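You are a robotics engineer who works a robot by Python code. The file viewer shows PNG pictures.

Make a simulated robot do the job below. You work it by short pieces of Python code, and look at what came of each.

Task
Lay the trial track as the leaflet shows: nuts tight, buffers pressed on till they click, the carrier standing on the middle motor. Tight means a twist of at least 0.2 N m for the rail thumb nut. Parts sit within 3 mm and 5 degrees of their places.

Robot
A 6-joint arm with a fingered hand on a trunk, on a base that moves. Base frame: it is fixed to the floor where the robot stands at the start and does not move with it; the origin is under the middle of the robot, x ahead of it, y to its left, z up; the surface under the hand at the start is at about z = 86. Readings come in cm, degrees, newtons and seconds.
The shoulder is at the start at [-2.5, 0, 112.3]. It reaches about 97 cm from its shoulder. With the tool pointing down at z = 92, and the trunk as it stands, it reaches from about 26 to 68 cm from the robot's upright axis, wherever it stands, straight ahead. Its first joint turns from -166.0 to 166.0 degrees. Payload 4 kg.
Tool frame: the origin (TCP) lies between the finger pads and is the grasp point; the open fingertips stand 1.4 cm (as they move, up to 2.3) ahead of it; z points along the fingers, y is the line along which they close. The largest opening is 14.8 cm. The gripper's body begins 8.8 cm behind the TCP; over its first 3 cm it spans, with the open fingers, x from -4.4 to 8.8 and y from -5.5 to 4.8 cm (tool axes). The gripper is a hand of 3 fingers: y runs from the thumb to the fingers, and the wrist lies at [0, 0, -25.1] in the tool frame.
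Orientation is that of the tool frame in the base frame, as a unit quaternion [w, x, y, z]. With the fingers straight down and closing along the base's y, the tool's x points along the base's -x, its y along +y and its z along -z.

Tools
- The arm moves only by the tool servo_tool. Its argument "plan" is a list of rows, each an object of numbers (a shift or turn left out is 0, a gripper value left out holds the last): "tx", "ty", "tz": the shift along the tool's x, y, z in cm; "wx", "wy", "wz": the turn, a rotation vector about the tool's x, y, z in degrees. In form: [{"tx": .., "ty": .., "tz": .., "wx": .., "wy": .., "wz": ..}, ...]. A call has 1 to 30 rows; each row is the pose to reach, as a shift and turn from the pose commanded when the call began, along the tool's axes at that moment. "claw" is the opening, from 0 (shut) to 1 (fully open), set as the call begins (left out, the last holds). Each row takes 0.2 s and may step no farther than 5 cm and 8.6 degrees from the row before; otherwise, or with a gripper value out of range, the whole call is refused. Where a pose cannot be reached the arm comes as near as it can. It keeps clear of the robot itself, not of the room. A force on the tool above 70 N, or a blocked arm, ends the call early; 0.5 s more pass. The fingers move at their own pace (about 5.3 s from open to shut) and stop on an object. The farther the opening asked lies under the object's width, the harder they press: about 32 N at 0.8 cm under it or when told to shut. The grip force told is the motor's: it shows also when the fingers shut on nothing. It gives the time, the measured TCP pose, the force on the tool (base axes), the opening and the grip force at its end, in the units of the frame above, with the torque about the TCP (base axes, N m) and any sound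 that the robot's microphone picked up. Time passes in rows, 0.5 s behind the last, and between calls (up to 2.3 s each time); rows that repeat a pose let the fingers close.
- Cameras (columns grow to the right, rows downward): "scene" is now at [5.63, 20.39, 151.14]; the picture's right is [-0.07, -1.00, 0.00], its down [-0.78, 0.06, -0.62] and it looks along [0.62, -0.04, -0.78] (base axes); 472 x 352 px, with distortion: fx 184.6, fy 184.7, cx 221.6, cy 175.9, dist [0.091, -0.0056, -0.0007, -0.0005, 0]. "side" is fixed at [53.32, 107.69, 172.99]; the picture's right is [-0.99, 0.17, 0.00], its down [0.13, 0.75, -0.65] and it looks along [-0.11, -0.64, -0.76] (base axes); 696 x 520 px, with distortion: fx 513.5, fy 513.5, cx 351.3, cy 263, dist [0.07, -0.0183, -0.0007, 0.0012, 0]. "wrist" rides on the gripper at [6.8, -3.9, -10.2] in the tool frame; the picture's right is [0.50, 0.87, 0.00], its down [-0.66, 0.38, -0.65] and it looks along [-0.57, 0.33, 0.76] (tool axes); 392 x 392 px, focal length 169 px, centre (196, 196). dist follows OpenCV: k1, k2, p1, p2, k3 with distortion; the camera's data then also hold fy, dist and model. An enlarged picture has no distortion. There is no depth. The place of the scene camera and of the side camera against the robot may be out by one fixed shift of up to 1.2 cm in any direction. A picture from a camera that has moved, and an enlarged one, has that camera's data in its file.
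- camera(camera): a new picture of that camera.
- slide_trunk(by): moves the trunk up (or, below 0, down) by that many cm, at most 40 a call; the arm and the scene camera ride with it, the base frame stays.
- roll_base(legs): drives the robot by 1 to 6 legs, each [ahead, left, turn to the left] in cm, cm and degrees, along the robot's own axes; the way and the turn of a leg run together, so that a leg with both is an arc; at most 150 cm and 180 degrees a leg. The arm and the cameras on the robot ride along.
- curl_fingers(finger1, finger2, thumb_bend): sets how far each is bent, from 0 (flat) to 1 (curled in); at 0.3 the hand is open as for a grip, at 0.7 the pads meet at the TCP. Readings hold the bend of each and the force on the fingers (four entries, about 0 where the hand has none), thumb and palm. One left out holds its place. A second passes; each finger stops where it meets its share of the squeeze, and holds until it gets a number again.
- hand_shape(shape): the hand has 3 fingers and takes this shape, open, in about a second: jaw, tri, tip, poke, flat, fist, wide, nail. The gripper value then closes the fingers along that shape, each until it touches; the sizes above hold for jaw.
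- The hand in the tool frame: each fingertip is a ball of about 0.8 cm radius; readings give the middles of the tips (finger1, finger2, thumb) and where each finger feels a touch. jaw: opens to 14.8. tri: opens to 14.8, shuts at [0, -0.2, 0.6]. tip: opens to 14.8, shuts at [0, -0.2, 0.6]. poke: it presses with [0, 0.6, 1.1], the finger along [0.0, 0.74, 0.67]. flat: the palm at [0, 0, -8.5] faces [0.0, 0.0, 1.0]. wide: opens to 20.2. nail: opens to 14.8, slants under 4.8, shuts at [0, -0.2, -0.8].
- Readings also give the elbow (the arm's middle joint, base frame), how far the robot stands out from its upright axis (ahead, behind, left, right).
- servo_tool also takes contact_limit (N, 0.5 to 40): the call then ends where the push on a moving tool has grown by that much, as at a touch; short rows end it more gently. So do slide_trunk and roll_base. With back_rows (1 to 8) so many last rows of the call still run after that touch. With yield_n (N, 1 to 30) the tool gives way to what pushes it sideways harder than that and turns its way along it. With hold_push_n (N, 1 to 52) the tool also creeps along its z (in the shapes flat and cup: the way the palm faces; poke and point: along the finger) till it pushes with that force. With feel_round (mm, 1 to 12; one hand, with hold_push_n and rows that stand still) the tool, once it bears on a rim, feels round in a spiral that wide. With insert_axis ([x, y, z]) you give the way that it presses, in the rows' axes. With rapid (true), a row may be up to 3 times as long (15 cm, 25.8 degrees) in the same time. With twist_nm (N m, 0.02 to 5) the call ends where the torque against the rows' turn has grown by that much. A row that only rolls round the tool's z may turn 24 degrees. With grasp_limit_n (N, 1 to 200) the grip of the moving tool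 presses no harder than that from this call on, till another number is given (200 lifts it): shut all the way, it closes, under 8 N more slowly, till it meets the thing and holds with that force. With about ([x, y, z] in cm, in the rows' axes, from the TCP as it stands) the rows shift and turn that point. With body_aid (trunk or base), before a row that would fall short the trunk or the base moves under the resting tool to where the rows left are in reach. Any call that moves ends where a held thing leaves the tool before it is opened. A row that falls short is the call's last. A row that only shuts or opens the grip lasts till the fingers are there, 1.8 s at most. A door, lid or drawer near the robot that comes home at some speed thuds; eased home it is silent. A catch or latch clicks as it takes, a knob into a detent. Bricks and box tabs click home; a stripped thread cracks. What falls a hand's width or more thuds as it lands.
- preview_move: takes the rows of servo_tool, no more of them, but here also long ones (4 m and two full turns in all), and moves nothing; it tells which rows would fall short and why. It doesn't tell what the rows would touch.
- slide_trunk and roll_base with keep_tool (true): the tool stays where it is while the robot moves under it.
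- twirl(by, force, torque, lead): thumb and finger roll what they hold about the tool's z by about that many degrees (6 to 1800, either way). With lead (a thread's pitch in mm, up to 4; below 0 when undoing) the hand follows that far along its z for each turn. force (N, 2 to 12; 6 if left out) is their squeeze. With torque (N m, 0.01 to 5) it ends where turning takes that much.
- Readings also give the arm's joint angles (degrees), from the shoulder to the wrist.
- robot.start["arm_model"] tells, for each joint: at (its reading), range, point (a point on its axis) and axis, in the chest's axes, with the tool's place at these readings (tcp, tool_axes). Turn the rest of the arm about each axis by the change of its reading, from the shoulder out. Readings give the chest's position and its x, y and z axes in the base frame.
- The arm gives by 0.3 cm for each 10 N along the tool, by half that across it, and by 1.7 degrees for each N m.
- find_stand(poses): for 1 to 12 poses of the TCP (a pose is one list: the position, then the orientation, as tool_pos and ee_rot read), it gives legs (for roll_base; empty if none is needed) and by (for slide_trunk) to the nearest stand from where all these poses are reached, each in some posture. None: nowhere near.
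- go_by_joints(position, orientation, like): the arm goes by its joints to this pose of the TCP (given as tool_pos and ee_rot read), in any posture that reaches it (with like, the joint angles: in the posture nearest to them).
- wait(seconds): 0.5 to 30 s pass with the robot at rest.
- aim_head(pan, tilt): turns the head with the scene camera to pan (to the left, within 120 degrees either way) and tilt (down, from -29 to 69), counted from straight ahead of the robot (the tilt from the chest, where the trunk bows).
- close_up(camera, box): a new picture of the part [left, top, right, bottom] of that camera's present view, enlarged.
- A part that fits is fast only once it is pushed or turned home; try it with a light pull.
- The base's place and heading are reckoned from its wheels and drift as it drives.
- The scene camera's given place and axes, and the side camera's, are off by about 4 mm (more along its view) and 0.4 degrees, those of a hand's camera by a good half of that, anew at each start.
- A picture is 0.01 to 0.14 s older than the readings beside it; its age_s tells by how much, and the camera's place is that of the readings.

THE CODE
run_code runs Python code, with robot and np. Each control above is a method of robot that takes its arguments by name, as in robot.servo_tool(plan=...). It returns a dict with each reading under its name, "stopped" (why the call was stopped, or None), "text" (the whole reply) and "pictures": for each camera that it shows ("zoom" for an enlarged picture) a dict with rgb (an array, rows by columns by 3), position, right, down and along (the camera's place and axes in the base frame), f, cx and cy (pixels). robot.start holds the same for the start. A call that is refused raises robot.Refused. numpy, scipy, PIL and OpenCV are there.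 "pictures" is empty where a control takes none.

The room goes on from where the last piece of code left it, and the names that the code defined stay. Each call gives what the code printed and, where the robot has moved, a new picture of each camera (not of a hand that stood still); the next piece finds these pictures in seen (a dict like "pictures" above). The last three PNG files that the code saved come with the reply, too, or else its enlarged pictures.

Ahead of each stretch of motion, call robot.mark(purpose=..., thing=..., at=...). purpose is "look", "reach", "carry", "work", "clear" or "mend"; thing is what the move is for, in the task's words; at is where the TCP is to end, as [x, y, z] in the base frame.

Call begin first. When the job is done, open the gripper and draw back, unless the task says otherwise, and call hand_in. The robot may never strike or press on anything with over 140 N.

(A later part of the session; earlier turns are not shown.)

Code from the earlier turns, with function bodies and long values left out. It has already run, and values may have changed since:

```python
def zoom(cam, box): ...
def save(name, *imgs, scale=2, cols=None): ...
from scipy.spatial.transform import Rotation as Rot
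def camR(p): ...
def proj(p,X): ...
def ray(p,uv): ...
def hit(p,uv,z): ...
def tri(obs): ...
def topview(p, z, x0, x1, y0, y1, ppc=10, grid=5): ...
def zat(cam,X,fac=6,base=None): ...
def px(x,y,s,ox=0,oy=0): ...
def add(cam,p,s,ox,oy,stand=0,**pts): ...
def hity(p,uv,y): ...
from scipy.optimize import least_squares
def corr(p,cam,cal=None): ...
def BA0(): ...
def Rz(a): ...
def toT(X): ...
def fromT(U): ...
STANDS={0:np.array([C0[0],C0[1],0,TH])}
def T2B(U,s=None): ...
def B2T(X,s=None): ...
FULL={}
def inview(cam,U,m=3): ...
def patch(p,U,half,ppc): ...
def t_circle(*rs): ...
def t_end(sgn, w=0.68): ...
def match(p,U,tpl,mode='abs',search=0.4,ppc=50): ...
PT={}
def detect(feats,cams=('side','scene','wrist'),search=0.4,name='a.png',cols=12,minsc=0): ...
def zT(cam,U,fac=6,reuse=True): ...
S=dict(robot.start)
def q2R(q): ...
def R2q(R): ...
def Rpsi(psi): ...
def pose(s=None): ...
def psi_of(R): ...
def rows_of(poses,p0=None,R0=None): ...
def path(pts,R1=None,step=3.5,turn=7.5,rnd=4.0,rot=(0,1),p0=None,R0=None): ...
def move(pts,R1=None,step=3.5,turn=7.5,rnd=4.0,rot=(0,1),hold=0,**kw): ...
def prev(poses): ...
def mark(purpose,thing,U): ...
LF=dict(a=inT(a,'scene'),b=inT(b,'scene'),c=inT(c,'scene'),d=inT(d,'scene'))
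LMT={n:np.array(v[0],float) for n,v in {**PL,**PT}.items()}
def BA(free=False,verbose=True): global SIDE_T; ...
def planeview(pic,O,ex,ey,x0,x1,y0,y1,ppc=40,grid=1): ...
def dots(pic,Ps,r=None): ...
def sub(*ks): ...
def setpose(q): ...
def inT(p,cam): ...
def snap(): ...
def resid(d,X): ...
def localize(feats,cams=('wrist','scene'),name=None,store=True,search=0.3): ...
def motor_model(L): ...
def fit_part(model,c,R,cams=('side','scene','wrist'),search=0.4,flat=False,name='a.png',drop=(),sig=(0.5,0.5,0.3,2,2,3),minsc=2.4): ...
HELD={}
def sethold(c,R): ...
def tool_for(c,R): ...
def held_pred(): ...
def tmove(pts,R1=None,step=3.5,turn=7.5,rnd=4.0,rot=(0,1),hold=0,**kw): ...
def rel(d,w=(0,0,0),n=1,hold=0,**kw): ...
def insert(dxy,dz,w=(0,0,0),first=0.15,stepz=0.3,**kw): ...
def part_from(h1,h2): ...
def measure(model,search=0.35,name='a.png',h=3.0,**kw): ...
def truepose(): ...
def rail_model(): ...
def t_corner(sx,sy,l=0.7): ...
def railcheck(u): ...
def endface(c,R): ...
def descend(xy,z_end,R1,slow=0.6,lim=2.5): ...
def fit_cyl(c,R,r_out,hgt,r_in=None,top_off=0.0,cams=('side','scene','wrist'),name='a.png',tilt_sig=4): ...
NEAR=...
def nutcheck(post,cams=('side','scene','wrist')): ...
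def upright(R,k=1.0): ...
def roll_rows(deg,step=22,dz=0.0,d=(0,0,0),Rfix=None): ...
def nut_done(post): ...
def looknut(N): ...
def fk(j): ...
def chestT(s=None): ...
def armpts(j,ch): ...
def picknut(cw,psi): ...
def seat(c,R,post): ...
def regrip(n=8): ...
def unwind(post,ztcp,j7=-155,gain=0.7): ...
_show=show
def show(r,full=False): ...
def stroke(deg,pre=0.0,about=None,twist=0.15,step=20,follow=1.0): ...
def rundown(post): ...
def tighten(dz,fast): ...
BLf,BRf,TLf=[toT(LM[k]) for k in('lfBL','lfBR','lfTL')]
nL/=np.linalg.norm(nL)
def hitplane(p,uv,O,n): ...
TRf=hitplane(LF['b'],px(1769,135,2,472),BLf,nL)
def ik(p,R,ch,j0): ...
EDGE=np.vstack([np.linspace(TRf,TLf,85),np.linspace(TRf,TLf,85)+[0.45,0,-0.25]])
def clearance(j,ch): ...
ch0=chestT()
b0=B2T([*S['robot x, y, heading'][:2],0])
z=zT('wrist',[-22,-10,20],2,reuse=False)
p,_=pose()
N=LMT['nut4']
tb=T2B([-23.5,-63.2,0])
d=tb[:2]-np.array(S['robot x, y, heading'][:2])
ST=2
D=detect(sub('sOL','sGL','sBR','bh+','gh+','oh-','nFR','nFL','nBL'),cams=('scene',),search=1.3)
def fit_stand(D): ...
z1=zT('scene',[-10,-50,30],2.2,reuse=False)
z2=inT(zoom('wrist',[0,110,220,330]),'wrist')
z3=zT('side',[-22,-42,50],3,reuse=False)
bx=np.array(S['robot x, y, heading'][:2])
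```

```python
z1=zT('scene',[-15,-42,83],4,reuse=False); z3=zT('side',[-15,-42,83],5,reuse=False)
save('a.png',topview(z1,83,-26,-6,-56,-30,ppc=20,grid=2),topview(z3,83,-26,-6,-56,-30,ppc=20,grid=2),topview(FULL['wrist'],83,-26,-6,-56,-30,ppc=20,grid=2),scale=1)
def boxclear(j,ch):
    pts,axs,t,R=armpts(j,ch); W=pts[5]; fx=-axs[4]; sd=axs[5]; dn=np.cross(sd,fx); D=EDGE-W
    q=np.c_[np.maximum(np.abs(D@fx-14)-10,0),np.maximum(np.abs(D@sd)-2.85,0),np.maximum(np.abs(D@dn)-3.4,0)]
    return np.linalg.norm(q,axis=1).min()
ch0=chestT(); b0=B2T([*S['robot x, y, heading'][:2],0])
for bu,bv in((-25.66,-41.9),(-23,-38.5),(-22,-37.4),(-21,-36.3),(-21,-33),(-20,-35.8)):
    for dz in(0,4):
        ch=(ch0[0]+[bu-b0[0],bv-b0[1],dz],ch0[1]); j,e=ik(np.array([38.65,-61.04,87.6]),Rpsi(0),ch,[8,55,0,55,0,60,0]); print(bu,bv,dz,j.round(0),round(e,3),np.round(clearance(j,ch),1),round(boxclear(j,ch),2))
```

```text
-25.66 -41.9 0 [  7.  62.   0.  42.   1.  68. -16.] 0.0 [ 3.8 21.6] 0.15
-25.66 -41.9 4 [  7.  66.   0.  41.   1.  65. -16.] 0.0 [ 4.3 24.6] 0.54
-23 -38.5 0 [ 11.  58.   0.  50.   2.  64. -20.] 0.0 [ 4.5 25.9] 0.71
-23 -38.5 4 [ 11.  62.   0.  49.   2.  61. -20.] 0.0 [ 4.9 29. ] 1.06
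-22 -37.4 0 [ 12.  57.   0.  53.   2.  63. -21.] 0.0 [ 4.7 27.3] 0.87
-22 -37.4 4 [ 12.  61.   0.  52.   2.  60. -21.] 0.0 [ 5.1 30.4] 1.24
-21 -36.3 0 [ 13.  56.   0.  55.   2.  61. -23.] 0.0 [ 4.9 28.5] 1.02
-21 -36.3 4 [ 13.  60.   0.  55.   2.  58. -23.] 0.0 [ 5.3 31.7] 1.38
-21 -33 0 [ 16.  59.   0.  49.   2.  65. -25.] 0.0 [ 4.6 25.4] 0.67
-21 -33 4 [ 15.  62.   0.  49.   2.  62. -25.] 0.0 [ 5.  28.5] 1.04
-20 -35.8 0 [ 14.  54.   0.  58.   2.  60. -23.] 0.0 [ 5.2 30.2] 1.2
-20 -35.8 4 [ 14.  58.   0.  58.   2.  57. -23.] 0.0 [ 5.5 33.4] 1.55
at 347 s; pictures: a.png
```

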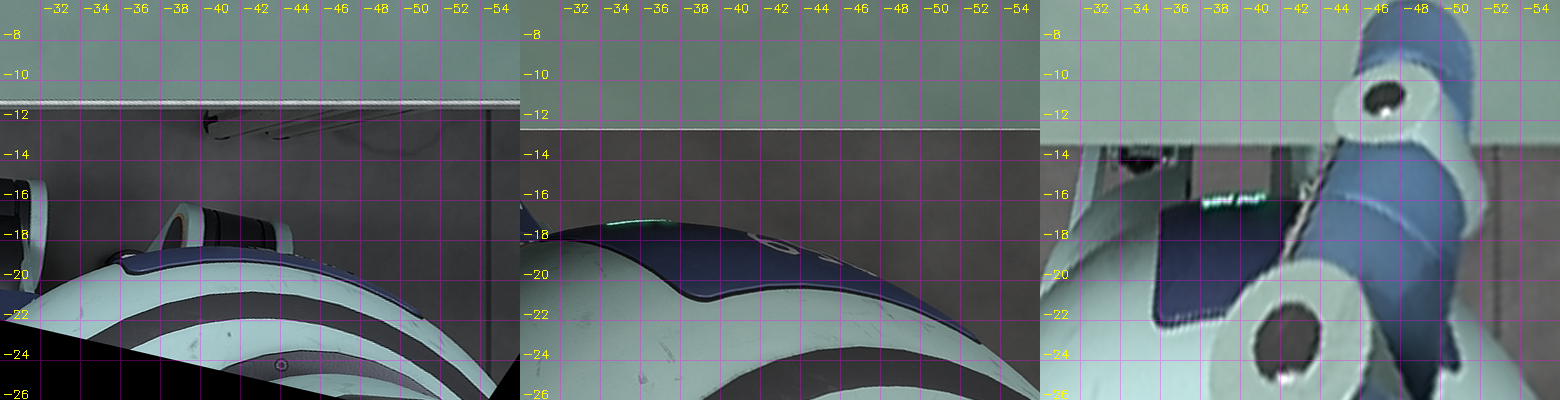

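```python
hd=Rz(-STANDS[ST][3]+S['robot x, y, heading'][2])
for dist,z in((69,88),(70.5,88),(72,88),(75,88),(80,88),(64,116),(65,116),(66,116),(50,135),(50,138),(50,141)):
    print(dist,z,prev([(b0*[1,1,0]+hd@[dist,0,0]+[0,0,z],Rpsi(-20))]).split('\nfingertips')[0].replace('\n',' | '))
```

```text
69 88 every row is in reach
70.5 88 would fall short: row 1 (row 1: the arm is stretched; short by 1.0 cm and 1.0 degrees; no clear posture reaches the last pose from here; it does with the base 10.0 cm ahead and 0.0 to the left; it does with the tool turned by [-3.0, -15.0, 0.0] degrees about the base axes; with body_aid the robot looks for a place from which the rows are in reach)
72 88 would fall short: row 1 (row 1: the arm is stretched; short by 2.6 cm and 3.0 degrees; no clear posture reaches the last pose from here; it does with the base 10.0 cm ahead and 0.0 to the left; it does with the tool turned by [17.0, -25.0, 0.0] degrees about the base axes; with body_aid the robot looks for a place from which the rows are in reach)
75 88 would fall short: row 1 (row 1: the arm is stretched; short by 5.7 cm and 6.0 degrees; no clear posture reaches the last pose from here; it does with the base 20.0 cm ahead and 0.0 to the left; it does with the tool turned by [-6.0, -29.0, 0.0] degrees about the base axes; with body_aid the robot looks for a place from which the rows are in reach)
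80 88 would fall short: row 1 (row 1: the arm is stretched; short by 11.0 cm and 9.0 degrees; no clear posture reaches the last pose from here; it does with the base 20.0 cm ahead and 0.0 to the left; with body_aid the robot looks for a place from which the rows are in reach)
64 116 would fall short: row 1 (row 1: the arm is stretched; short by 0.3 cm and 0.0 degrees; no clear posture reaches the last pose from here; it does with the base 10.0 cm ahead and 0.0 to the left; it does with the tool turned by [-3.0, -15.0, 0.0] degrees about the base axes; with body_aid the robot looks for a place from which the rows are in reach)
65 116 would fall short: row 1 (row 1: the arm is stretched; short by 1.2 cm and 1.0 degrees; no clear posture reaches the last pose from here; it does with the base 10.0 cm ahead and 0.0 to the left; it does with the tool turned by [17.0, -25.0, 0.0] degrees about the base axes; with body_aid the robot looks for a place from which the rows are in reach)
66 116 would fall short: row 1 (row 1: the arm is stretched; short by 2.1 cm and 2.0 degrees; no clear posture reaches the last pose from here; it does with the base 10.0 cm ahead and 0.0 to the left; it does with the tool turned by [17.0, -25.0, 0.0] degrees about the base axes; with body_aid the robot looks for a place from which the rows are in reach)
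50 135 every row is in reach
50 138 would fall short: row 1 (row 1: joint 5 at its end (1 is at the shoulder); short by 2.0 cm and 2.0 degrees; no clear posture reaches the last pose from here; it does with the base 10.0 cm ahead and 0.0 to the left; it does with the tool turned by [17.0, -25.0, 0.0] degrees about the base axes; with body_aid the robot looks for a place from which the rows are in reach)
50 141 would fall short: row 1 (row 1: joint 5 at its end (1 is at the shoulder); short by 4.5 cm and 5.0 degrees; no clear posture reaches the last pose from here; it does with the base 20.0 cm ahead and 0.0 to the left; it does with the tool turned by [17.0, -25.0, 0.0] degrees about the base axes; with body_aid the robot looks for a place from which the rows are in reach)
at 347 s; pictures: scene, wrist, side
```

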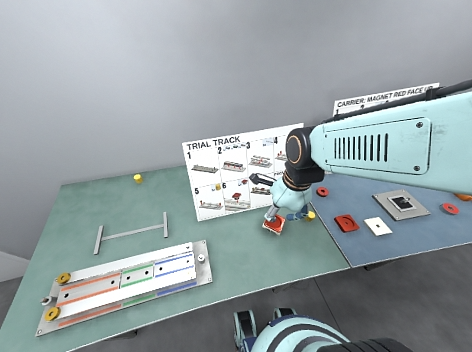

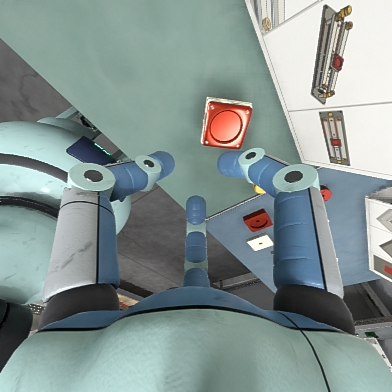

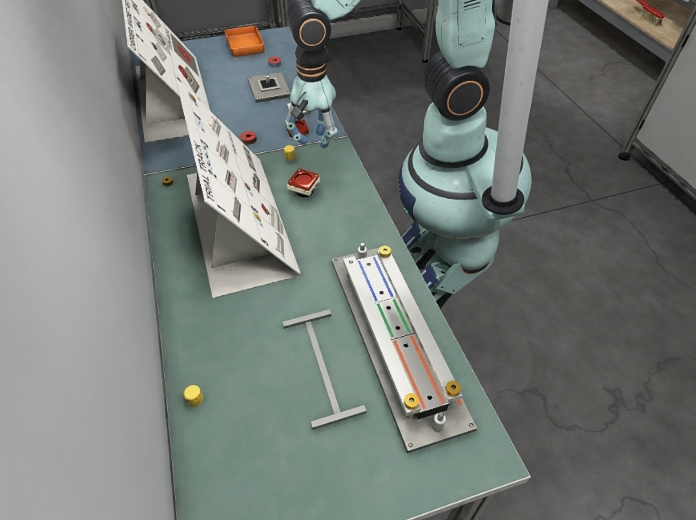

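```python
tb=T2B([-20.9,-36.6,0]); d=Rz(-S['robot x, y, heading'][2])[:2,:2]@(tb[:2]-np.array(S['robot x, y, heading'][:2])); print(d)
show(robot.roll_base(legs=[[float(d[0]),float(d[1]),0]])); print(S['stopped'])
STANDS[3]=STANDS[2].copy(); ST=3
snap()
D=detect(sub('sOL','sGL','sBR','bh+','gh+','oh-','nFR','nFL','nBL'),cams=('scene',),search=0.8,minsc=2.5); fit_stand(D)
snap(); localize(sub(*NEAR)); b0=B2T([*S['robot x, y, heading'][:2],0]); print('base',b0,S['robot x, y, heading'])
ch=chestT(); j,e=ik(np.array([38.65,-61.04,87.6]),Rpsi(0),ch,[8,55,0,55,0,60,0]); print(j.round(0),np.round(clearance(j,ch),1),round(boxclear(j,ch),2))
```

```text
[3.86 6.02]
t=348.8 T=[  7.89 -39.12 104.07] psi=-65.3 tilt=[-0.2 -0.3] F=[-0.1 -0.5 -0.2] M=[-0.02  0.01  0.03] w=3.94 ff=[0.0, 0.0, 0.0] j7=61.8 stops so far: 1
None
stand [35.16 53.94 -0.15  8.82] max res 0.011914869487668511
wrist 1 marks, view corr [0. 0. 0. 0. 0. 0.]
scene 21 marks, view corr [-0.05  0.    0.    0.    0.04 -0.01]
base [-21.38 -37.24   0.15] [19.74, 13.86, 0.1]
[ 13.  55.   0.  56.   2.  61. -22.] [ 5. 29.] 1.07
at 349 s; pictures: scene, wrist, side, a.png
```

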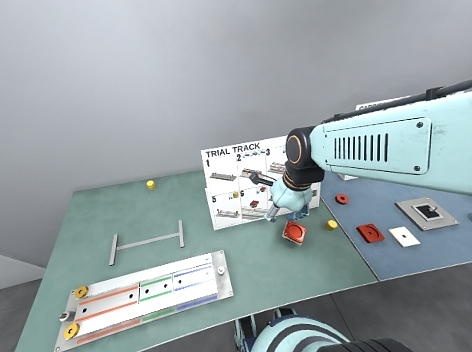

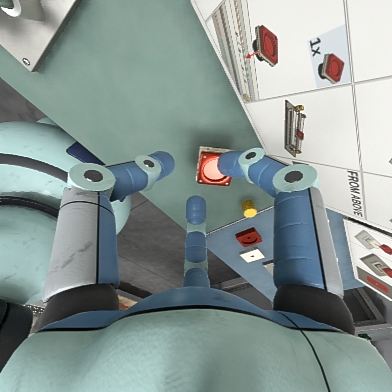

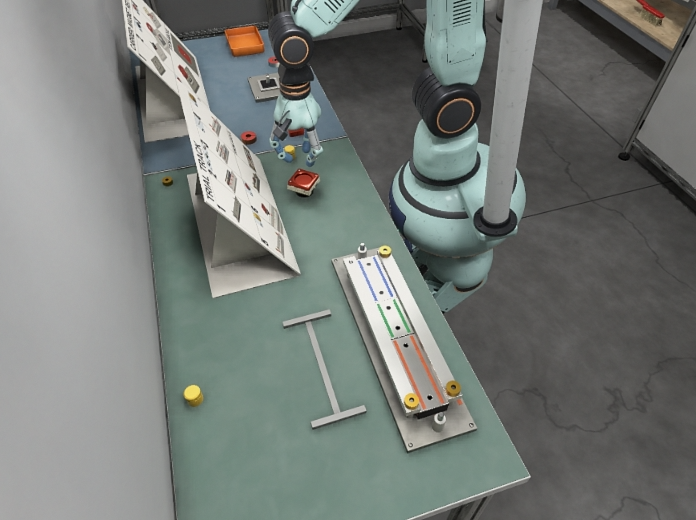

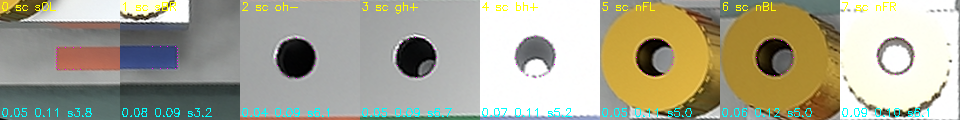

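```python
LF['six']=inT(zoom('wrist',[205,5,295,100]),'wrist'); LF['sixb']=inT(zoom('wrist',[235,12,301,78]),'wrist'); LF['icon']=inT(zoom('wrist',[298,35,364,101]),'wrist')
from scipy.interpolate import PchipInterpolator
HS=[]
for a_ in(30,150,-90):
    e=np.array([np.cos(np.radians(a_)),np.sin(np.radians(a_))])
    for r_,z_,rr in((2.75,0.6,0.95),(4.45,-0.6,1.15),(5.2,-2.2,1.1),(6.0,-3.9,1.15),(5,-6.2,1.1),(3.9,-8.5,1.3)): HS.append([*(e*r_),z_,rr])
HS+=[[0,0,-11,5],[0,0,-16,4],[0,0,-20,4],[0,0,-25,4.6],[7.7,-4.45,-11.3,2.2]]; HS=np.array(HS)
eu=(TLf-BLf)/np.linalg.norm(TLf-BLf); ev=(BRf-BLf)/np.linalg.norm(BRf-BLf)
def handclear(p,R):
    C=p+HS[:,:3]@R.T; D=C-BLf
    q=np.c_[np.maximum(np.abs(D@eu-15)-15,0),np.maximum(np.abs(D@ev-21)-21,0),np.maximum(np.abs(D@nL+0.25)-0.25,0)]
    return (np.linalg.norm(q,axis=1)-HS[:,3]).min(),(44.9-C[:,0]-HS[:,3]).min()
def Rlean(psi,lean,az=-20): return Rot.from_rotvec(-np.radians(lean)*np.array([-np.sin(np.radians(az)),np.cos(np.radians(az)),0])).as_matrix()@Rpsi(psi)
def keypath(K,step=3.0):
    K=np.array(K,float); s=np.r_[0,np.cumsum(np.linalg.norm(np.diff(K[:,:3],axis=0),axis=1))]; f=PchipInterpolator(s,K)
    n=int(np.ceil(s[-1]/step))+2; v=np.minimum(1,np.minimum(np.arange(1,n+1),np.arange(n,0,-1))/3); x=f(np.cumsum(v)/v.sum()*s[-1])
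    return [(k[:3],Rlean(k[3],k[4])) for k in x]
p,R=pose()
K=[[*p,psi_of(R),0],[15,-45,113,-45,3],[26,-53.5,117,-15,12],[33,-58.5,116.8,-3,16],[37.6,-60.6,114.8,0,15],[38.9,-61,110.5,0,7],[38.75,-61.04,105,0,1],[38.65,-61.04,100,0,0],[38.65,-61.04,96,0,0]]
PIN=keypath(K,2.4); print(len(PIN))
print([tuple(np.round(handclear(*q),1)) for q in PIN].__repr__().replace('np.float64',''))
print(prev(PIN)); print(prev([PIN[12],PIN[18],PIN[-1],(np.array([38.65,-61.04,87.3]),Rpsi(0))]))
```

```text
28
[((9.8), (29.5)), ((9.9), (28.8)), ((9.8), (27.7)), ((9.6), (26.4)), ((9.3), (25.2)), ((8.8), (23.9)), ((8.1), (22.5)), ((7.3), (21.1)), ((6.4), (19.7)), ((5.7), (18.3)), ((5.1), (16.9)), ((4.2), (15.4)), ((3.6), (14.0)), ((3.5), (12.5)), ((3.0), (11.0)), ((2.4), (9.4)), ((2.7), (7.5)), ((2.6), (5.3)), ((2.7), (3.9)), ((2.4), (2.8)), ((1.6), (2.1)), ((1.5), (1.6)), ((2.5), (1.3)), ((2.5), (1.3)), ((2.0), (1.3)), ((2.6), (1.2)), ((3.4), (1.2)), ((3.8), (1.2))]
every row is in reach
fingertips at the last pose, as now bent (base frame): [[83.8, 2.0, 95.4], [84.5, -2.5, 95.3], [80.1, -0.9, 95.4]]
every row is in reach
fingertips at the last pose, as now bent (base frame): [[83.8, 2.0, 86.7], [84.5, -2.5, 86.6], [80.1, -0.9, 86.7]]
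at 349 s; pictures: scene, wrist, side, 1583_zoom.png, 1584_zoom.png, 1585_zoom.png
```

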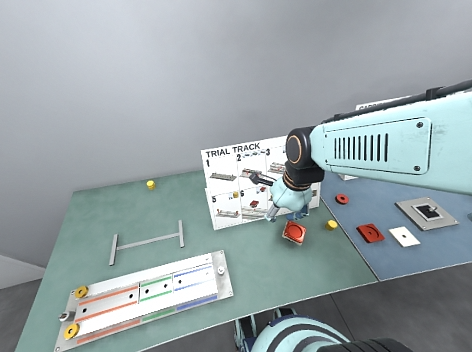

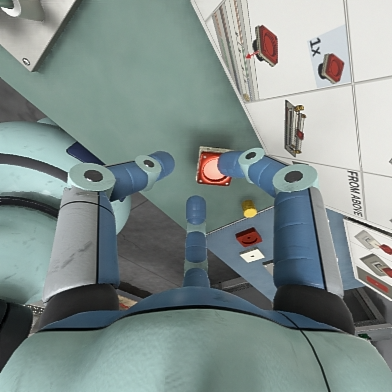

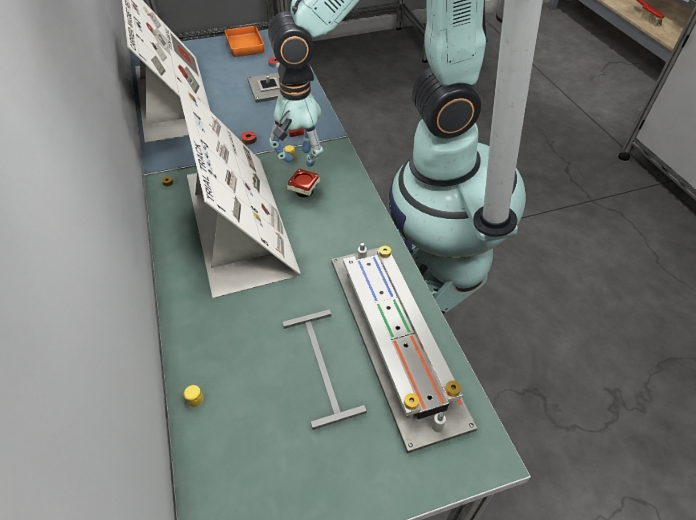

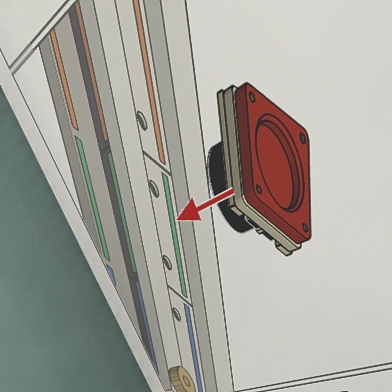

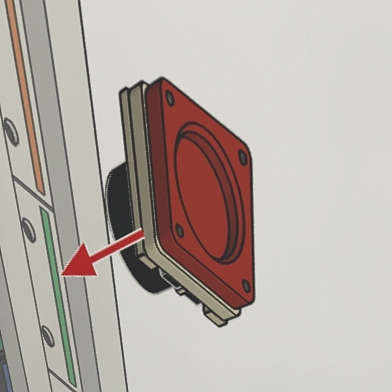

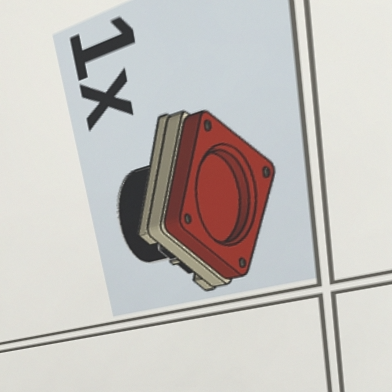

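```python
mark("reach","fourth rail thumb nut",[38.65,-61.04,87.35])
P1=keypath(K[:5],3.0); print([round(float(handclear(*q)[0]),1) for q in P1])
show(robot.servo_tool(plan=rows_of(P1))); print(S['joint angles'])
snap(); cw,_=fit_part('nut',LMT['nut4'],np.eye(3),flat=True,cams=('wrist',),search=0.8,minsc=1.8); print(truepose()[0])
```

```text
[9.9, 9.9, 9.7, 9.4, 8.7, 7.8, 6.8, 5.7, 4.9, 3.9, 3.5, 3.0, 2.4, 2.4, 2.4, 2.7]
t=352.4 T=[ 37.77 -60.56 114.85] psi=0.7 tilt=[13.8 -5.3] F=[-0.2 -0.4 -0.5] M=[-0.02  0.02  0.01] w=3.94 ff=[0.1, 0.0, 0.0] j7=-22.8 stops so far: 1
[13.7, 28.1, 0.0, 63.5, 2.4, 66.1, -22.8]
nut c [ 38.55 -60.98  86.99] yaw 0.00 up-tilt [0. 0.] n ['wrh'] maxres 0.000
[ 37.54 -60.55 114.6 ]
at 352 s; pictures: scene, wrist, side, a.png
```

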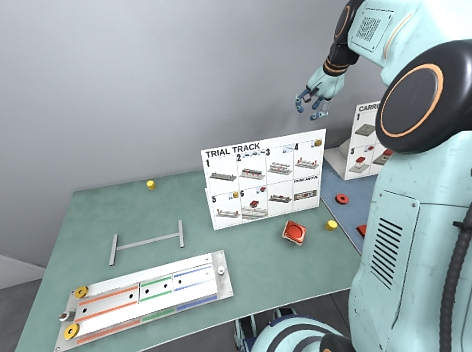

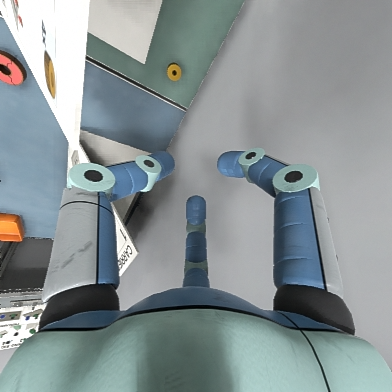

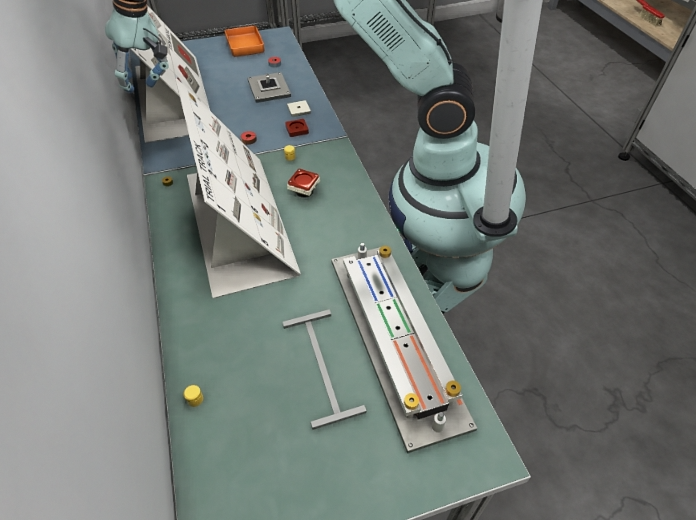

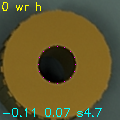

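```python
P2=keypath(K[4:8]+[[38.65,-61.04,90.3,0,0]],2.2)
show(robot.servo_tool(plan=rows_of(P2,*P1[-1]),contact_limit=5)); print(S['joint angles'])
snap(); cw,_=fit_part('nut',LMT['nut4'],np.eye(3),flat=True,cams=('wrist',),search=0.8,minsc=1.8); print(truepose()[0],np.degrees(truepose()[1][:2,2]))
print(clearance(S['joint angles'],chestT()),boxclear(S['joint angles'],chestT()))
z1=zT('side',[31,-58,114],4,reuse=False); z2=zT('scene',[31,-58,114],5,reuse=False); pts,axs,_,_=armpts(S['joint angles'],chestT())
PP=[TRf]+[pts[5]-axs[4]*s+axs[5]*2.85+np.cross(axs[5],axs[4])*3.4 for s in(8,10,12,14,16)]
save('b.png',dots(z1,PP),dots(z2,PP),scale=1.2)
```

```text
t=362.6 T=[ 38.6  -60.99  90.33] psi=0.1 tilt=[ 0.1 -0.2] F=[-0.2  0.7 -0.3] M=[ 0.02 -0.    0.05] w=3.94 ff=[0.0, 0.1, 0.0] j7=-22.2 stops so far: 1
[12.8, 52.9, 0.0, 56.2, 1.7, 63.2, -22.2]
nut c [ 38.65 -61.13  86.99] yaw 0.00 up-tilt [0. 0.] n ['wrh'] maxres 0.000
[ 38.67 -61.18  90.03] [ 0.24 -0.33]
(np.float64(7.087446752699976), np.float64(26.640587403807213)) 3.2233736870937992
at 363 s; pictures: scene, wrist, side, a.png, b.png
```

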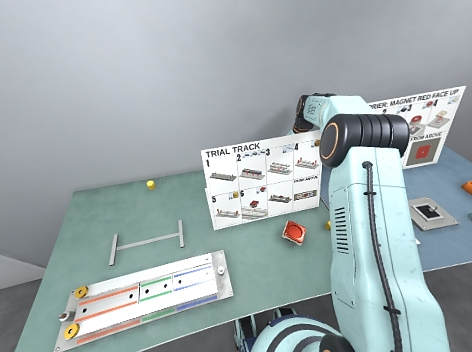

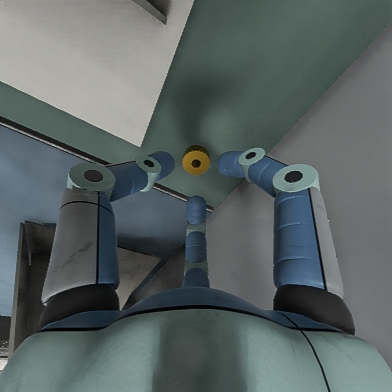

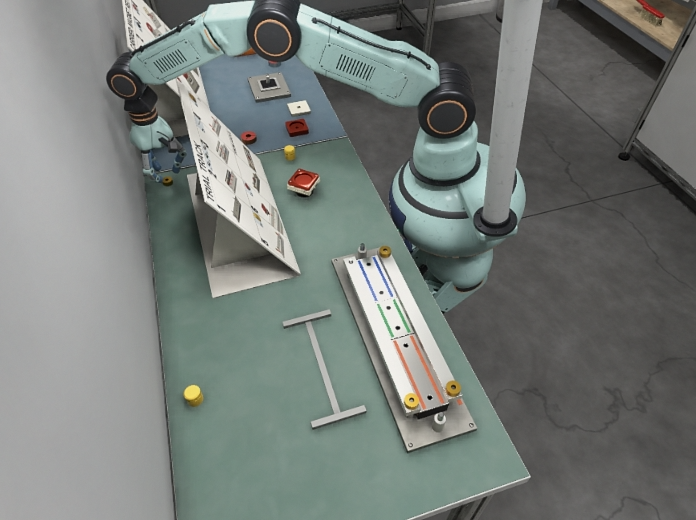

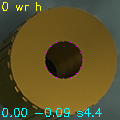

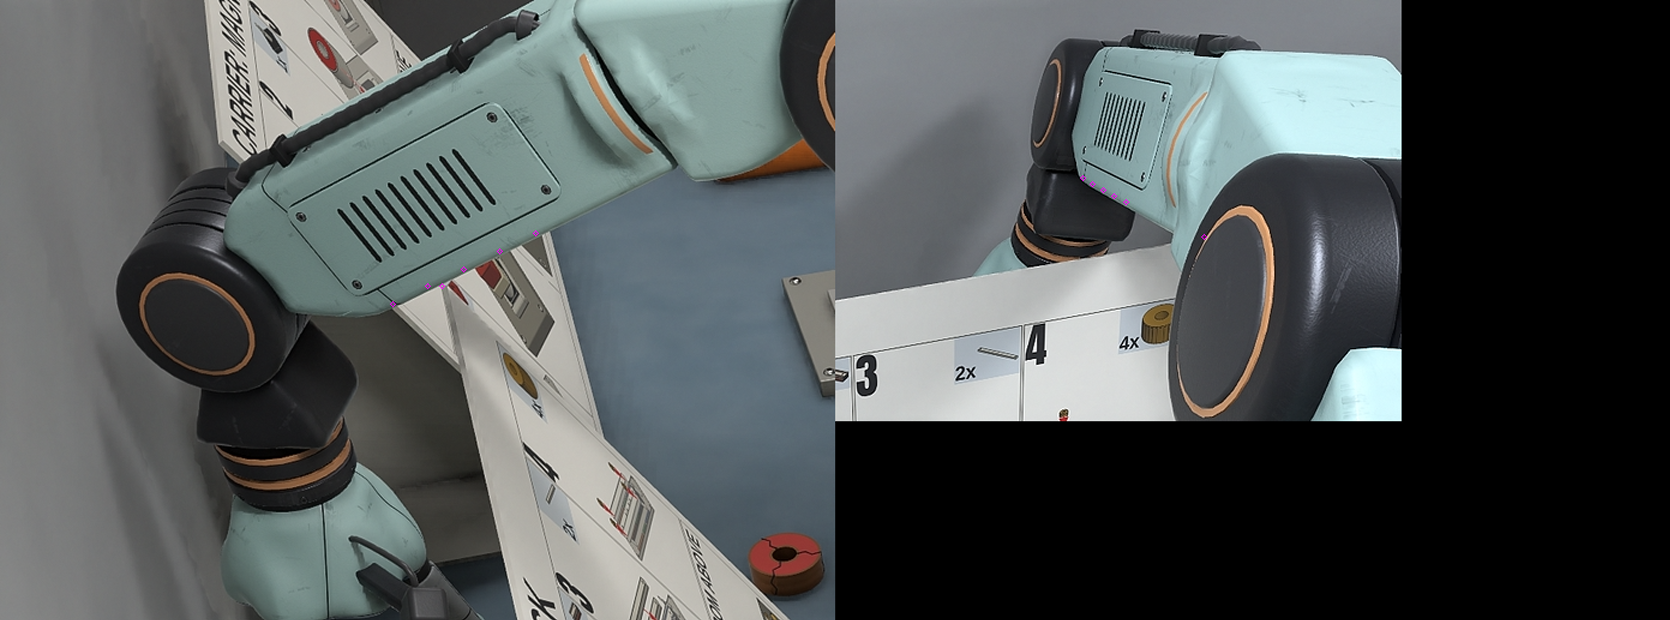

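```python
PT.pop('nut4')
picknut(cw,0)
print(S['fingertips'],boxclear(S['joint angles'],chestT()))
z2=zT('scene',[31,-56,113],6,reuse=False); z1=zT('wrist',cw,3,reuse=False); save('b.png',z1['rgb'],z2['rgb'],scale=1)
```

```text
t=364.8 T=[ 38.77 -60.99  87.62] psi=-0.1 tilt=[-0.3  0.3] F=[-0.2 -0.1  0.5] M=[-0.02  0.02  0.  ] w=3.98 ff=[0.0, 0.4, 0.0] j7=-22.5 touch: [-, [-2.23, 1.24, 1.42], -] | stops so far: 1 | stopped in row 6: the force on the tool changed by as much as was asked; th
nut c [ 38.54 -61.09  86.99] yaw 0.00 up-tilt [0. 0.] n ['wrh'] maxres 0.000
held at [0.   0.04 0.47]
[ 38.5  -61.1   87.45]
t=366.1 T=[ 38.76 -61.    87.6 ] psi=-0.1 tilt=[-0.3  0.3] F=[ 0.4 -0.6  0.2] M=[ 0.02  0.03 -0.01] w=1.79 ff=[6.6, 7.1, 6.5] j7=-22.6 touch: [[1.0, 0.7, 0.64], [-1.0, 0.59, 0.59], [-0.07, -1.16, 0.72]] | stops so far: 1
nut c [ 38.56 -61.13  86.99] yaw 0.00 up-tilt [0. 0.] n ['wrh'] maxres 0.000
held at [-0.03  0.06  0.44]
[[1.55, 0.93, 0.65], [-1.5, 0.8, 0.61], [-0.03, -1.71, 0.61]] 1.0403414657011474
at 366 s; pictures: scene, wrist, side, b.png
```

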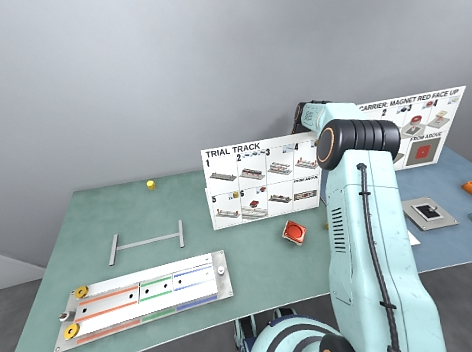

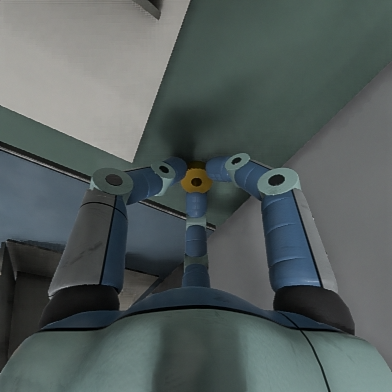

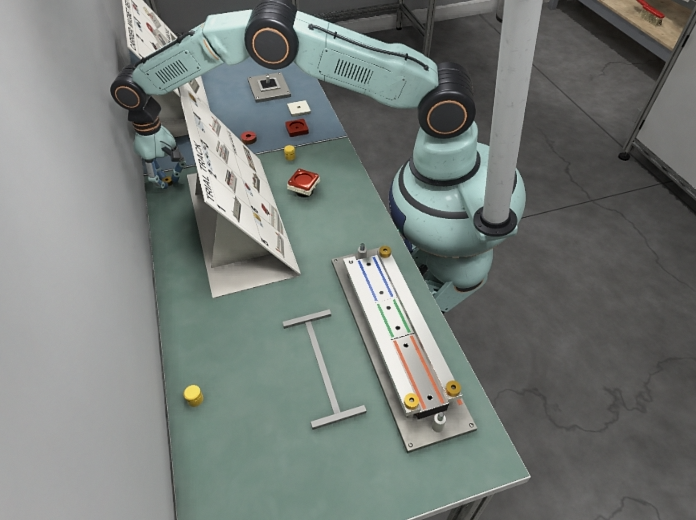

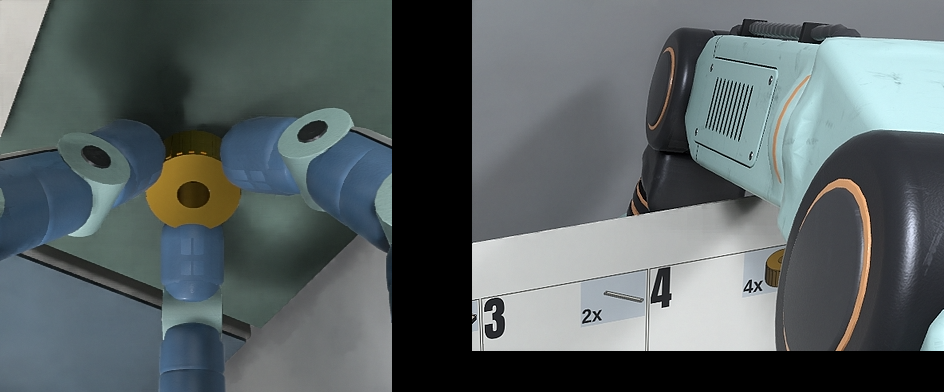

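```python
Pst=LMT['postBR']; Rt=Rpsi(195); pt=Pst+[0,0,1.2+0.7+0.2]-Rt@HELD['t']
mark("carry","fourth rail thumb nut",pt-[0,0,1.16])
p,R=pose()
KO=[[*p,0,0],[38.75,-61.04,94,0,0],[38.75,-61.04,100,0,0],K[6],K[5],K[4],[33,-57.5,117.2,3,15],[26,-51,117.5,18,9],[19,-42,115.5,45,0]]
PO=keypath(KO,2.5); print(len(PO),min(handclear(*q)[0] for q in PO),min(handclear(*q)[1] for q in PO))
PB=keypath([KO[-1],[11,-28,108.5,115,0],[5.2,-18.5,101,175,0],[pt[0],pt[1],97,193,0],[*pt,195,0]],1.8); print(len(PB),min(handclear(*q)[0] for q in PB))
tx=prev(PO); print(tx); assert 'every row' in tx
show(robot.servo_tool(plan=rows_of(PO)))
assert not S['stopped'] and S['finger forces'][4]>3
show(robot.servo_tool(plan=rows_of(PB,*PO[-1])))
c2,R2=nutcheck('postBR')
```

```text
24 1.5135048496945882 1.1390366996951542
24 6.197529614134282
every row is in reach
fingertips at the last pose, as now bent (base frame): [[59.5, 17.0, 114.8], [62.0, 15.2, 114.8], [59.2, 14.0, 114.8]]
t=371.3 T=[ 18.68 -41.82 115.39] psi=44.7 tilt=[ 0.3 -0. ] F=[-0.  -0.3 -1.1] M=[ 0.02  0.02 -0.01] w=1.79 ff=[6.6, 7.4, 6.4] j7=-51.8 touch: [[0.98, 0.67, 0.61], [-1.01, 0.54, 0.65], [-0.1, -1.12, 0.64]] | stops so far: 1
t=376.5 T=[  3.84 -16.63  94.56] psi=-165.3 tilt=[ 0.2 -0.2] F=[0.  0.1 0.2] M=[-0.03  0.03  0.02] w=1.89 ff=[6.8, 7.8, 6.8] j7=-147.9 touch: [[1.06, 0.81, 0.6], [-0.96, 0.72, 0.62], [-0.04, -1.07, 0.63]] | stops so far: 1
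wrist 6 marks, view corr [ 0.05 -0.13 -0.03  0.04  0.01 -0.04]
scene 19 marks, view corr [-0.02  0.    0.    0.    0.02  0.  ]
cyl top [  3.72 -16.63  93.92] up-tilt [-0.11 -0.55] bottom [  3.72 -16.62  92.72]
held at [-0.03  0.12  0.46]
bottom - stud tip [-0.13 -0.02  0.56] tcp [  3.84 -16.63  94.38] tool tilt [ 0.11 -0.08]
at 376 s; pictures: scene, wrist, side, a.png
```

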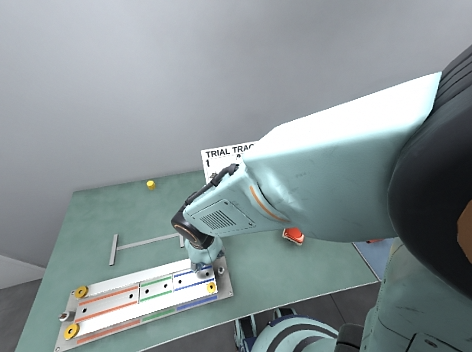

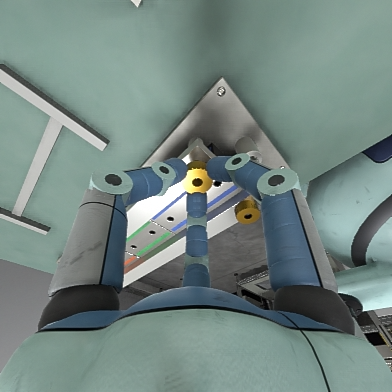

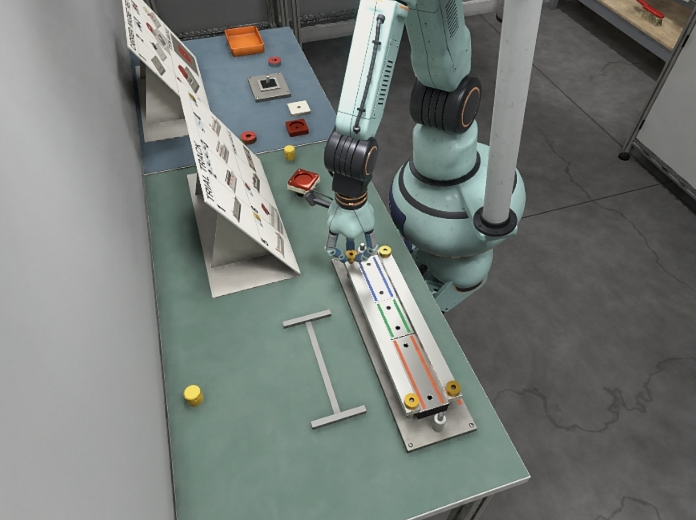

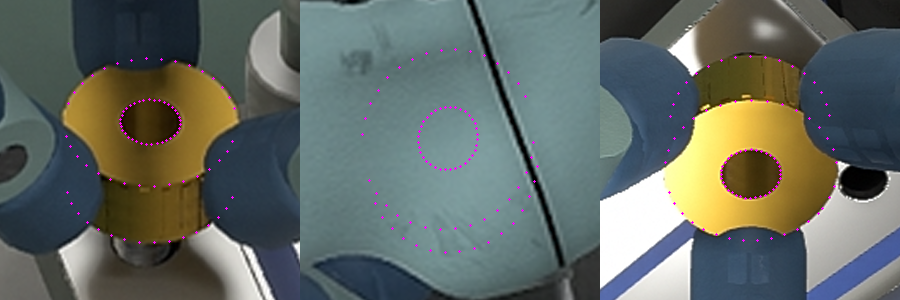

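```python
def show(r,full=False):
    r=dict(r); r['text']='\n'.join(l for l in r['text'].split('\n') if not l.startswith(('joints allow','stops so far'))); return _show(r,full)
c2,R2=seat(c2,R2,'postBR')
assert abs(c2[2]-93.1)<0.07
mark("work","fourth rail thumb nut",[3.85,-16.6,93.1])
stroke(308,pre=0.08,about=HELD['t'],step=18)
assert not S['stopped']
unwind('postBR',93.3,j7=-160)
c2,R2=nutcheck('postBR')
```

```text
t=378.4 T=[  4.1  -16.48  93.6 ] psi=-165.4 tilt=[ 0.2 -0.2] F=[-0.3  0.   0.8] M=[0.01 0.02 0.01] w=1.87 ff=[6.9, 8.1, 6.6] j7=-147.5 touch: [[0.94, 0.85, 0.54], [-1.01, 0.52, 0.65], [-0.21, -1.09, 0.65]] | stopped in row 7: the force on the tool changed by as much as was asked; th
wrist 6 marks, view corr [ 0.15 -0.06  0.03 -0.01 -0.01 -0.06]
scene 18 marks, view corr [-0.01 -0.    0.01 -0.01  0.02  0.02]
cyl top [  3.85 -16.6   93.11] up-tilt [ 0.47 -0.03] bottom [  3.84 -16.6   91.91]
held at [-0.05  0.09  0.45]
bottom - stud tip [-0.   -0.   -0.26] tcp [  3.95 -16.62  93.55] tool tilt [ 0.12 -0.1 ]
t=382.7 T=[  3.98 -16.36  93.66] psi=-113.3 tilt=[0.4 0.1] F=[0.2 0.3 0.1] M=[-0.02  0.02  0.01] w=1.86 ff=[6.6, 7.9, 6.3] j7=160.7 touch: [[1.06, 0.88, 0.59], [-0.98, 0.72, 0.56], [-0.09, -1.03, 0.64]]
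t=383.6 T=[  3.96 -16.36  93.66] psi=-113.2 tilt=[0.4 0. ] F=[-0.3 -0.8 -0.6] M=[-0.02  0.02 -0.01] w=3.23 ff=[0.1, 0.0, 0.1] j7=160.6 
wrist 6 marks, view corr [ 0.05  0.09  0.02 -0.06  0.02 -0.  ]
tcp [  3.9  -16.46  93.45] shift [0.   0.1  0.15]
t=387.2 T=[  3.94 -16.4   93.44] psi=-152.3 tilt=[ 0.2 -0.1] F=[-0.1  0.  -0.1] M=[ 0.01 -0.    0.01] w=3.21 ff=[0.0, 0.0, 0.0] j7=-160.2 
wrist 10 marks, view corr [ 0.22  0.04  0.02  0.1  -0.07  0.02]
scene 19 marks, view corr [-0.04  0.    0.    0.    0.03 -0.  ]
cyl top [  3.85 -16.6   93.  ] up-tilt [0.65 0.95] bottom [  3.84 -16.62  91.8 ]
held at [0.07 0.04 0.23]
bottom - stud tip [-0.01 -0.03 -0.36] tcp [  3.85 -16.52  93.23] tool tilt [ 0.22 -0.12]
at 387 s; pictures: scene, wrist, side, a.png
```

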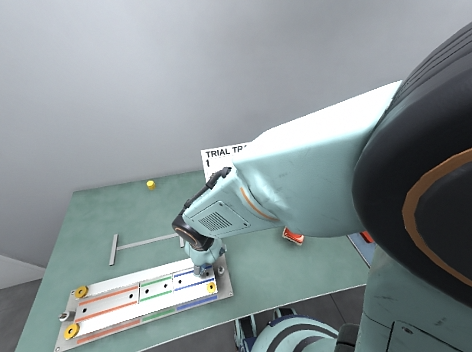

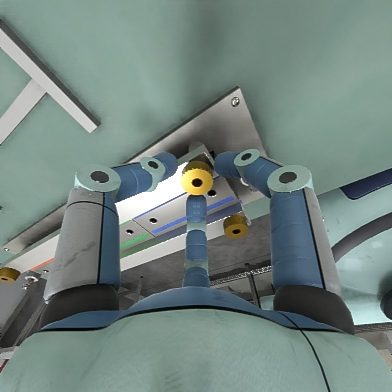

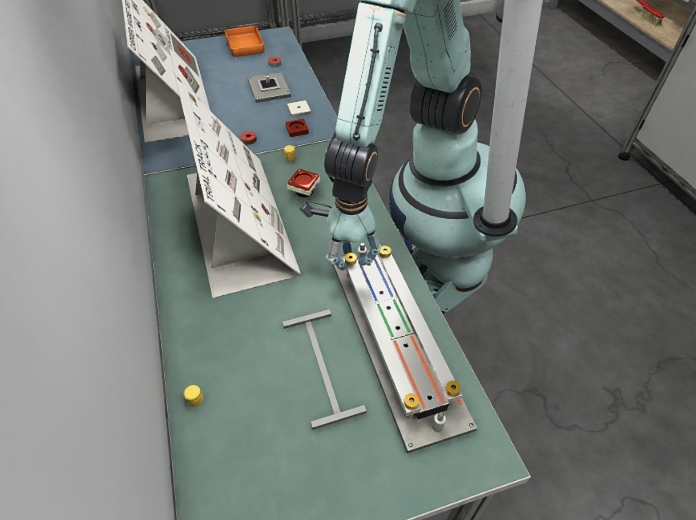

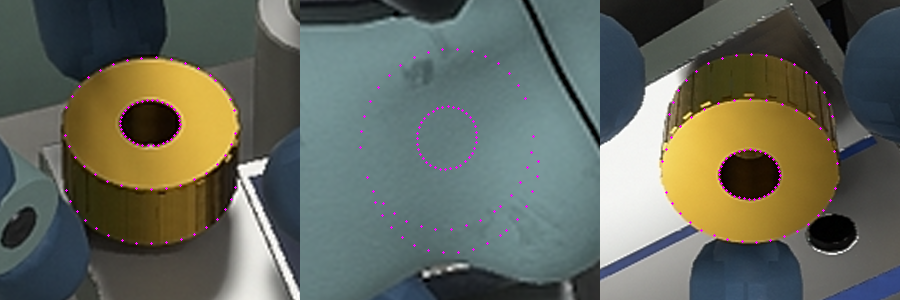

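```python
c2,R2=rundown('postBR')
assert 92.62<c2[2]<92.70
show(robot.servo_tool(plan=[dict(tz=float(np.clip(truepose()[0][2]-93.15,-0.1,0.1)))]*4,claw=0.0,grasp_limit_n=8))
stroke(205,follow=0.3)
show(robot.servo_tool(plan=[{}]*3+[dict(wz=4.0*k) for k in range(1,28)],claw=0.0,grasp_limit_n=18,twist_nm=0.3)); print(S['fingertips'])
```

```text
t=388.4 T=[  3.97 -16.43  93.42] psi=-152.4 tilt=[ 0.3 -0. ] F=[ 0.6  0.3 -1.1] M=[ 0.   -0.04  0.02] w=1.87 ff=[5.9, 4.5, 5.4] j7=-160.0 touch: [[1.0, 0.7, 0.58], [-1.01, 0.51, 0.58], [-0.02, -1.09, 0.58]]
t=392.4 T=[  4.   -16.49  93.2 ] psi=-112.4 tilt=[0.4 0.1] F=[ 0.1 -0.4 -0.1] M=[0.   0.   0.03] w=1.88 ff=[8.0, 7.4, 7.1] j7=159.9 touch: [[1.02, 0.66, 0.7], [-1.03, 0.58, 0.63], [-0.08, -1.21, 0.63]]
t=393.3 T=[  3.99 -16.49  93.23] psi=-112.1 tilt=[0.4 0. ] F=[-0.1 -0.1 -0.2] M=[0.   0.01 0.  ] w=3.16 ff=[0.1, 0.0, 0.0] j7=159.8 
wrist 5 marks, view corr [ 0.12  0.15  0.01 -0.08  0.08  0.03]
tcp [  3.89 -16.55  93.13] shift [-0.01  0.04 -0.11]
t=396.9 T=[  3.95 -16.61  93.39] psi=-152.8 tilt=[0.1 0.2] F=[-0.3  0.   0. ] M=[-0.02  0.02 -0.02] w=3.21 ff=[0.0, 0.0, 0.0] j7=-160.4 
t=398.1 T=[  3.98 -16.61  93.35] psi=-152.8 tilt=[0.1 0.2] F=[ 0.6 -0.3 -1.2] M=[-0.01 -0.02  0.  ] w=2.01 ff=[5.6, 4.7, 5.5] j7=-160.3 touch: [[1.05, 0.65, 0.64], [-1.04, 0.57, 0.58], [-0.04, -1.2, 0.65]]
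t=402.4 T=[  3.85 -16.63  93.25] psi=-113.1 tilt=[ 0.1 -0. ] F=[ 1.1  1.1 -0.1] M=[-0.02 -0.04  0.05] w=1.89 ff=[8.9, 6.5, 6.1] j7=160.3 touch: [[1.0, 0.72, 0.85], [-0.92, 0.66, 0.63], [-0.12, -1.18, 0.61]]
t=403.3 T=[  3.82 -16.63  93.26] psi=-113.0 tilt=[0. 0.] F=[-0.5  0.1  0. ] M=[ 0.01 -0.02  0.02] w=3.21 ff=[0.1, 0.0, 0.0] j7=160.0 
wrist 5 marks, view corr [ 0.03  0.03 -0.04 -0.03  0.02  0.12]
tcp [  3.86 -16.62  93.1 ] shift [-0.01 -0.01 -0.1 ]
t=406.9 T=[  4.08 -16.47  93.53] psi=-152.8 tilt=[0.1 0.1] F=[ 0.5 -0.5 -0.2] M=[0.02 0.01 0.03] w=3.22 ff=[0.0, 0.1, 0.1] j7=-160.4 
t=408.1 T=[  4.1  -16.47  93.51] psi=-153.2 tilt=[-0.   0.2] F=[-1.3  0.5 -0.3] M=[ 0.01 -0.02  0.  ] w=1.8 ff=[5.5, 4.8, 5.6] j7=-160.2 touch: [[0.99, 0.6, 0.61], [-1.05, 0.53, 0.62], [0.13, -1.15, 0.62]]
t=412.4 T=[  3.94 -16.38  93.34] psi=-113.5 tilt=[0.1 0.1] F=[ 0.2  2.6 -0.3] M=[0.06 0.   0.01] w=1.84 ff=[5.2, 5.0, 6.6] j7=160.6 touch: [[0.94, 0.69, 0.59], [-1.02, 0.59, 0.63], [0.05, -1.17, 0.56]]
t=413.3 T=[  3.94 -16.41  93.38] psi=-113.3 tilt=[-0.  -0.1] F=[-0.2  0.1 -0.1] M=[ 0.    0.03 -0.01] w=3.28 ff=[0.0, 0.0, 0.0] j7=160.4 
wrist 6 marks, view corr [ 0.03 -0.04 -0.04 -0.07  0.03  0.1 ]
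tcp [  3.85 -16.63  93.24] shift [-0.01 -0.02  0.08]
t=416.9 T=[  3.97 -16.35  93.29] psi=-152.4 tilt=[-0.  -0.3] F=[-0.2  0.2 -0.7] M=[-0.   -0.03  0.  ] w=3.1 ff=[0.0, 0.0, 0.0] j7=-160.4 
wrist 10 marks, view corr [ 0.17  0.06 -0.03  0.01 -0.16  0.12]
scene 19 marks, view corr [-0.02  0.   -0.01  0.01  0.03  0.  ]
cyl top [  3.85 -16.6   92.67] up-tilt [0.93 0.91] bottom [  3.83 -16.62  91.47]
held at [0.02 0.01 0.47]
bottom - stud tip [-0.02 -0.02 -0.7 ] tcp [  3.85 -16.58  93.13] tool tilt [-0.14 -0.23]
t=418.4 T=[  4.   -16.33  93.29] psi=-152.8 tilt=[-0.  -0.3] F=[1.9 0.2 0.5] M=[-0.02 -0.05 -0.02] w=1.62 ff=[6.1, 4.5, 6.9] j7=-160.1 touch: [[1.04, 0.53, 0.73], [-0.98, 0.65, 0.54], [0.06, -1.21, 0.67]]
t=421.8 T=[  3.67 -16.48  93.25] psi=2.2 tilt=[-0.3 -0.2] F=[-6.9  3.4  0.1] M=[-0.03  0.01  0.18] w=1.63 ff=[12.3, 7.8, 5.4] j7=45.0 touch: [[1.05, 0.38, 0.64], [-1.09, 0.8, 0.6], [0.18, -0.96, 0.65]]
t=430.0 T=[  4.04 -16.    93.78] psi=-106.2 tilt=[0.3 0.4] F=[ 3.7 12.1 11.1] M=[ 0.17 -0.02  0.03] w=0.8 ff=[13.5, 13.9, 0.0] j7=153.2 touch: [[0.52, -0.62, 0.59], [-0.54, -0.63, 0.59], -]
[[0.84, -0.67, 0.2], [-0.77, -0.84, 0.11], [0.02, -1.4, 0.63]]
at 430 s; pictures: scene, wrist, side, a.png
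```

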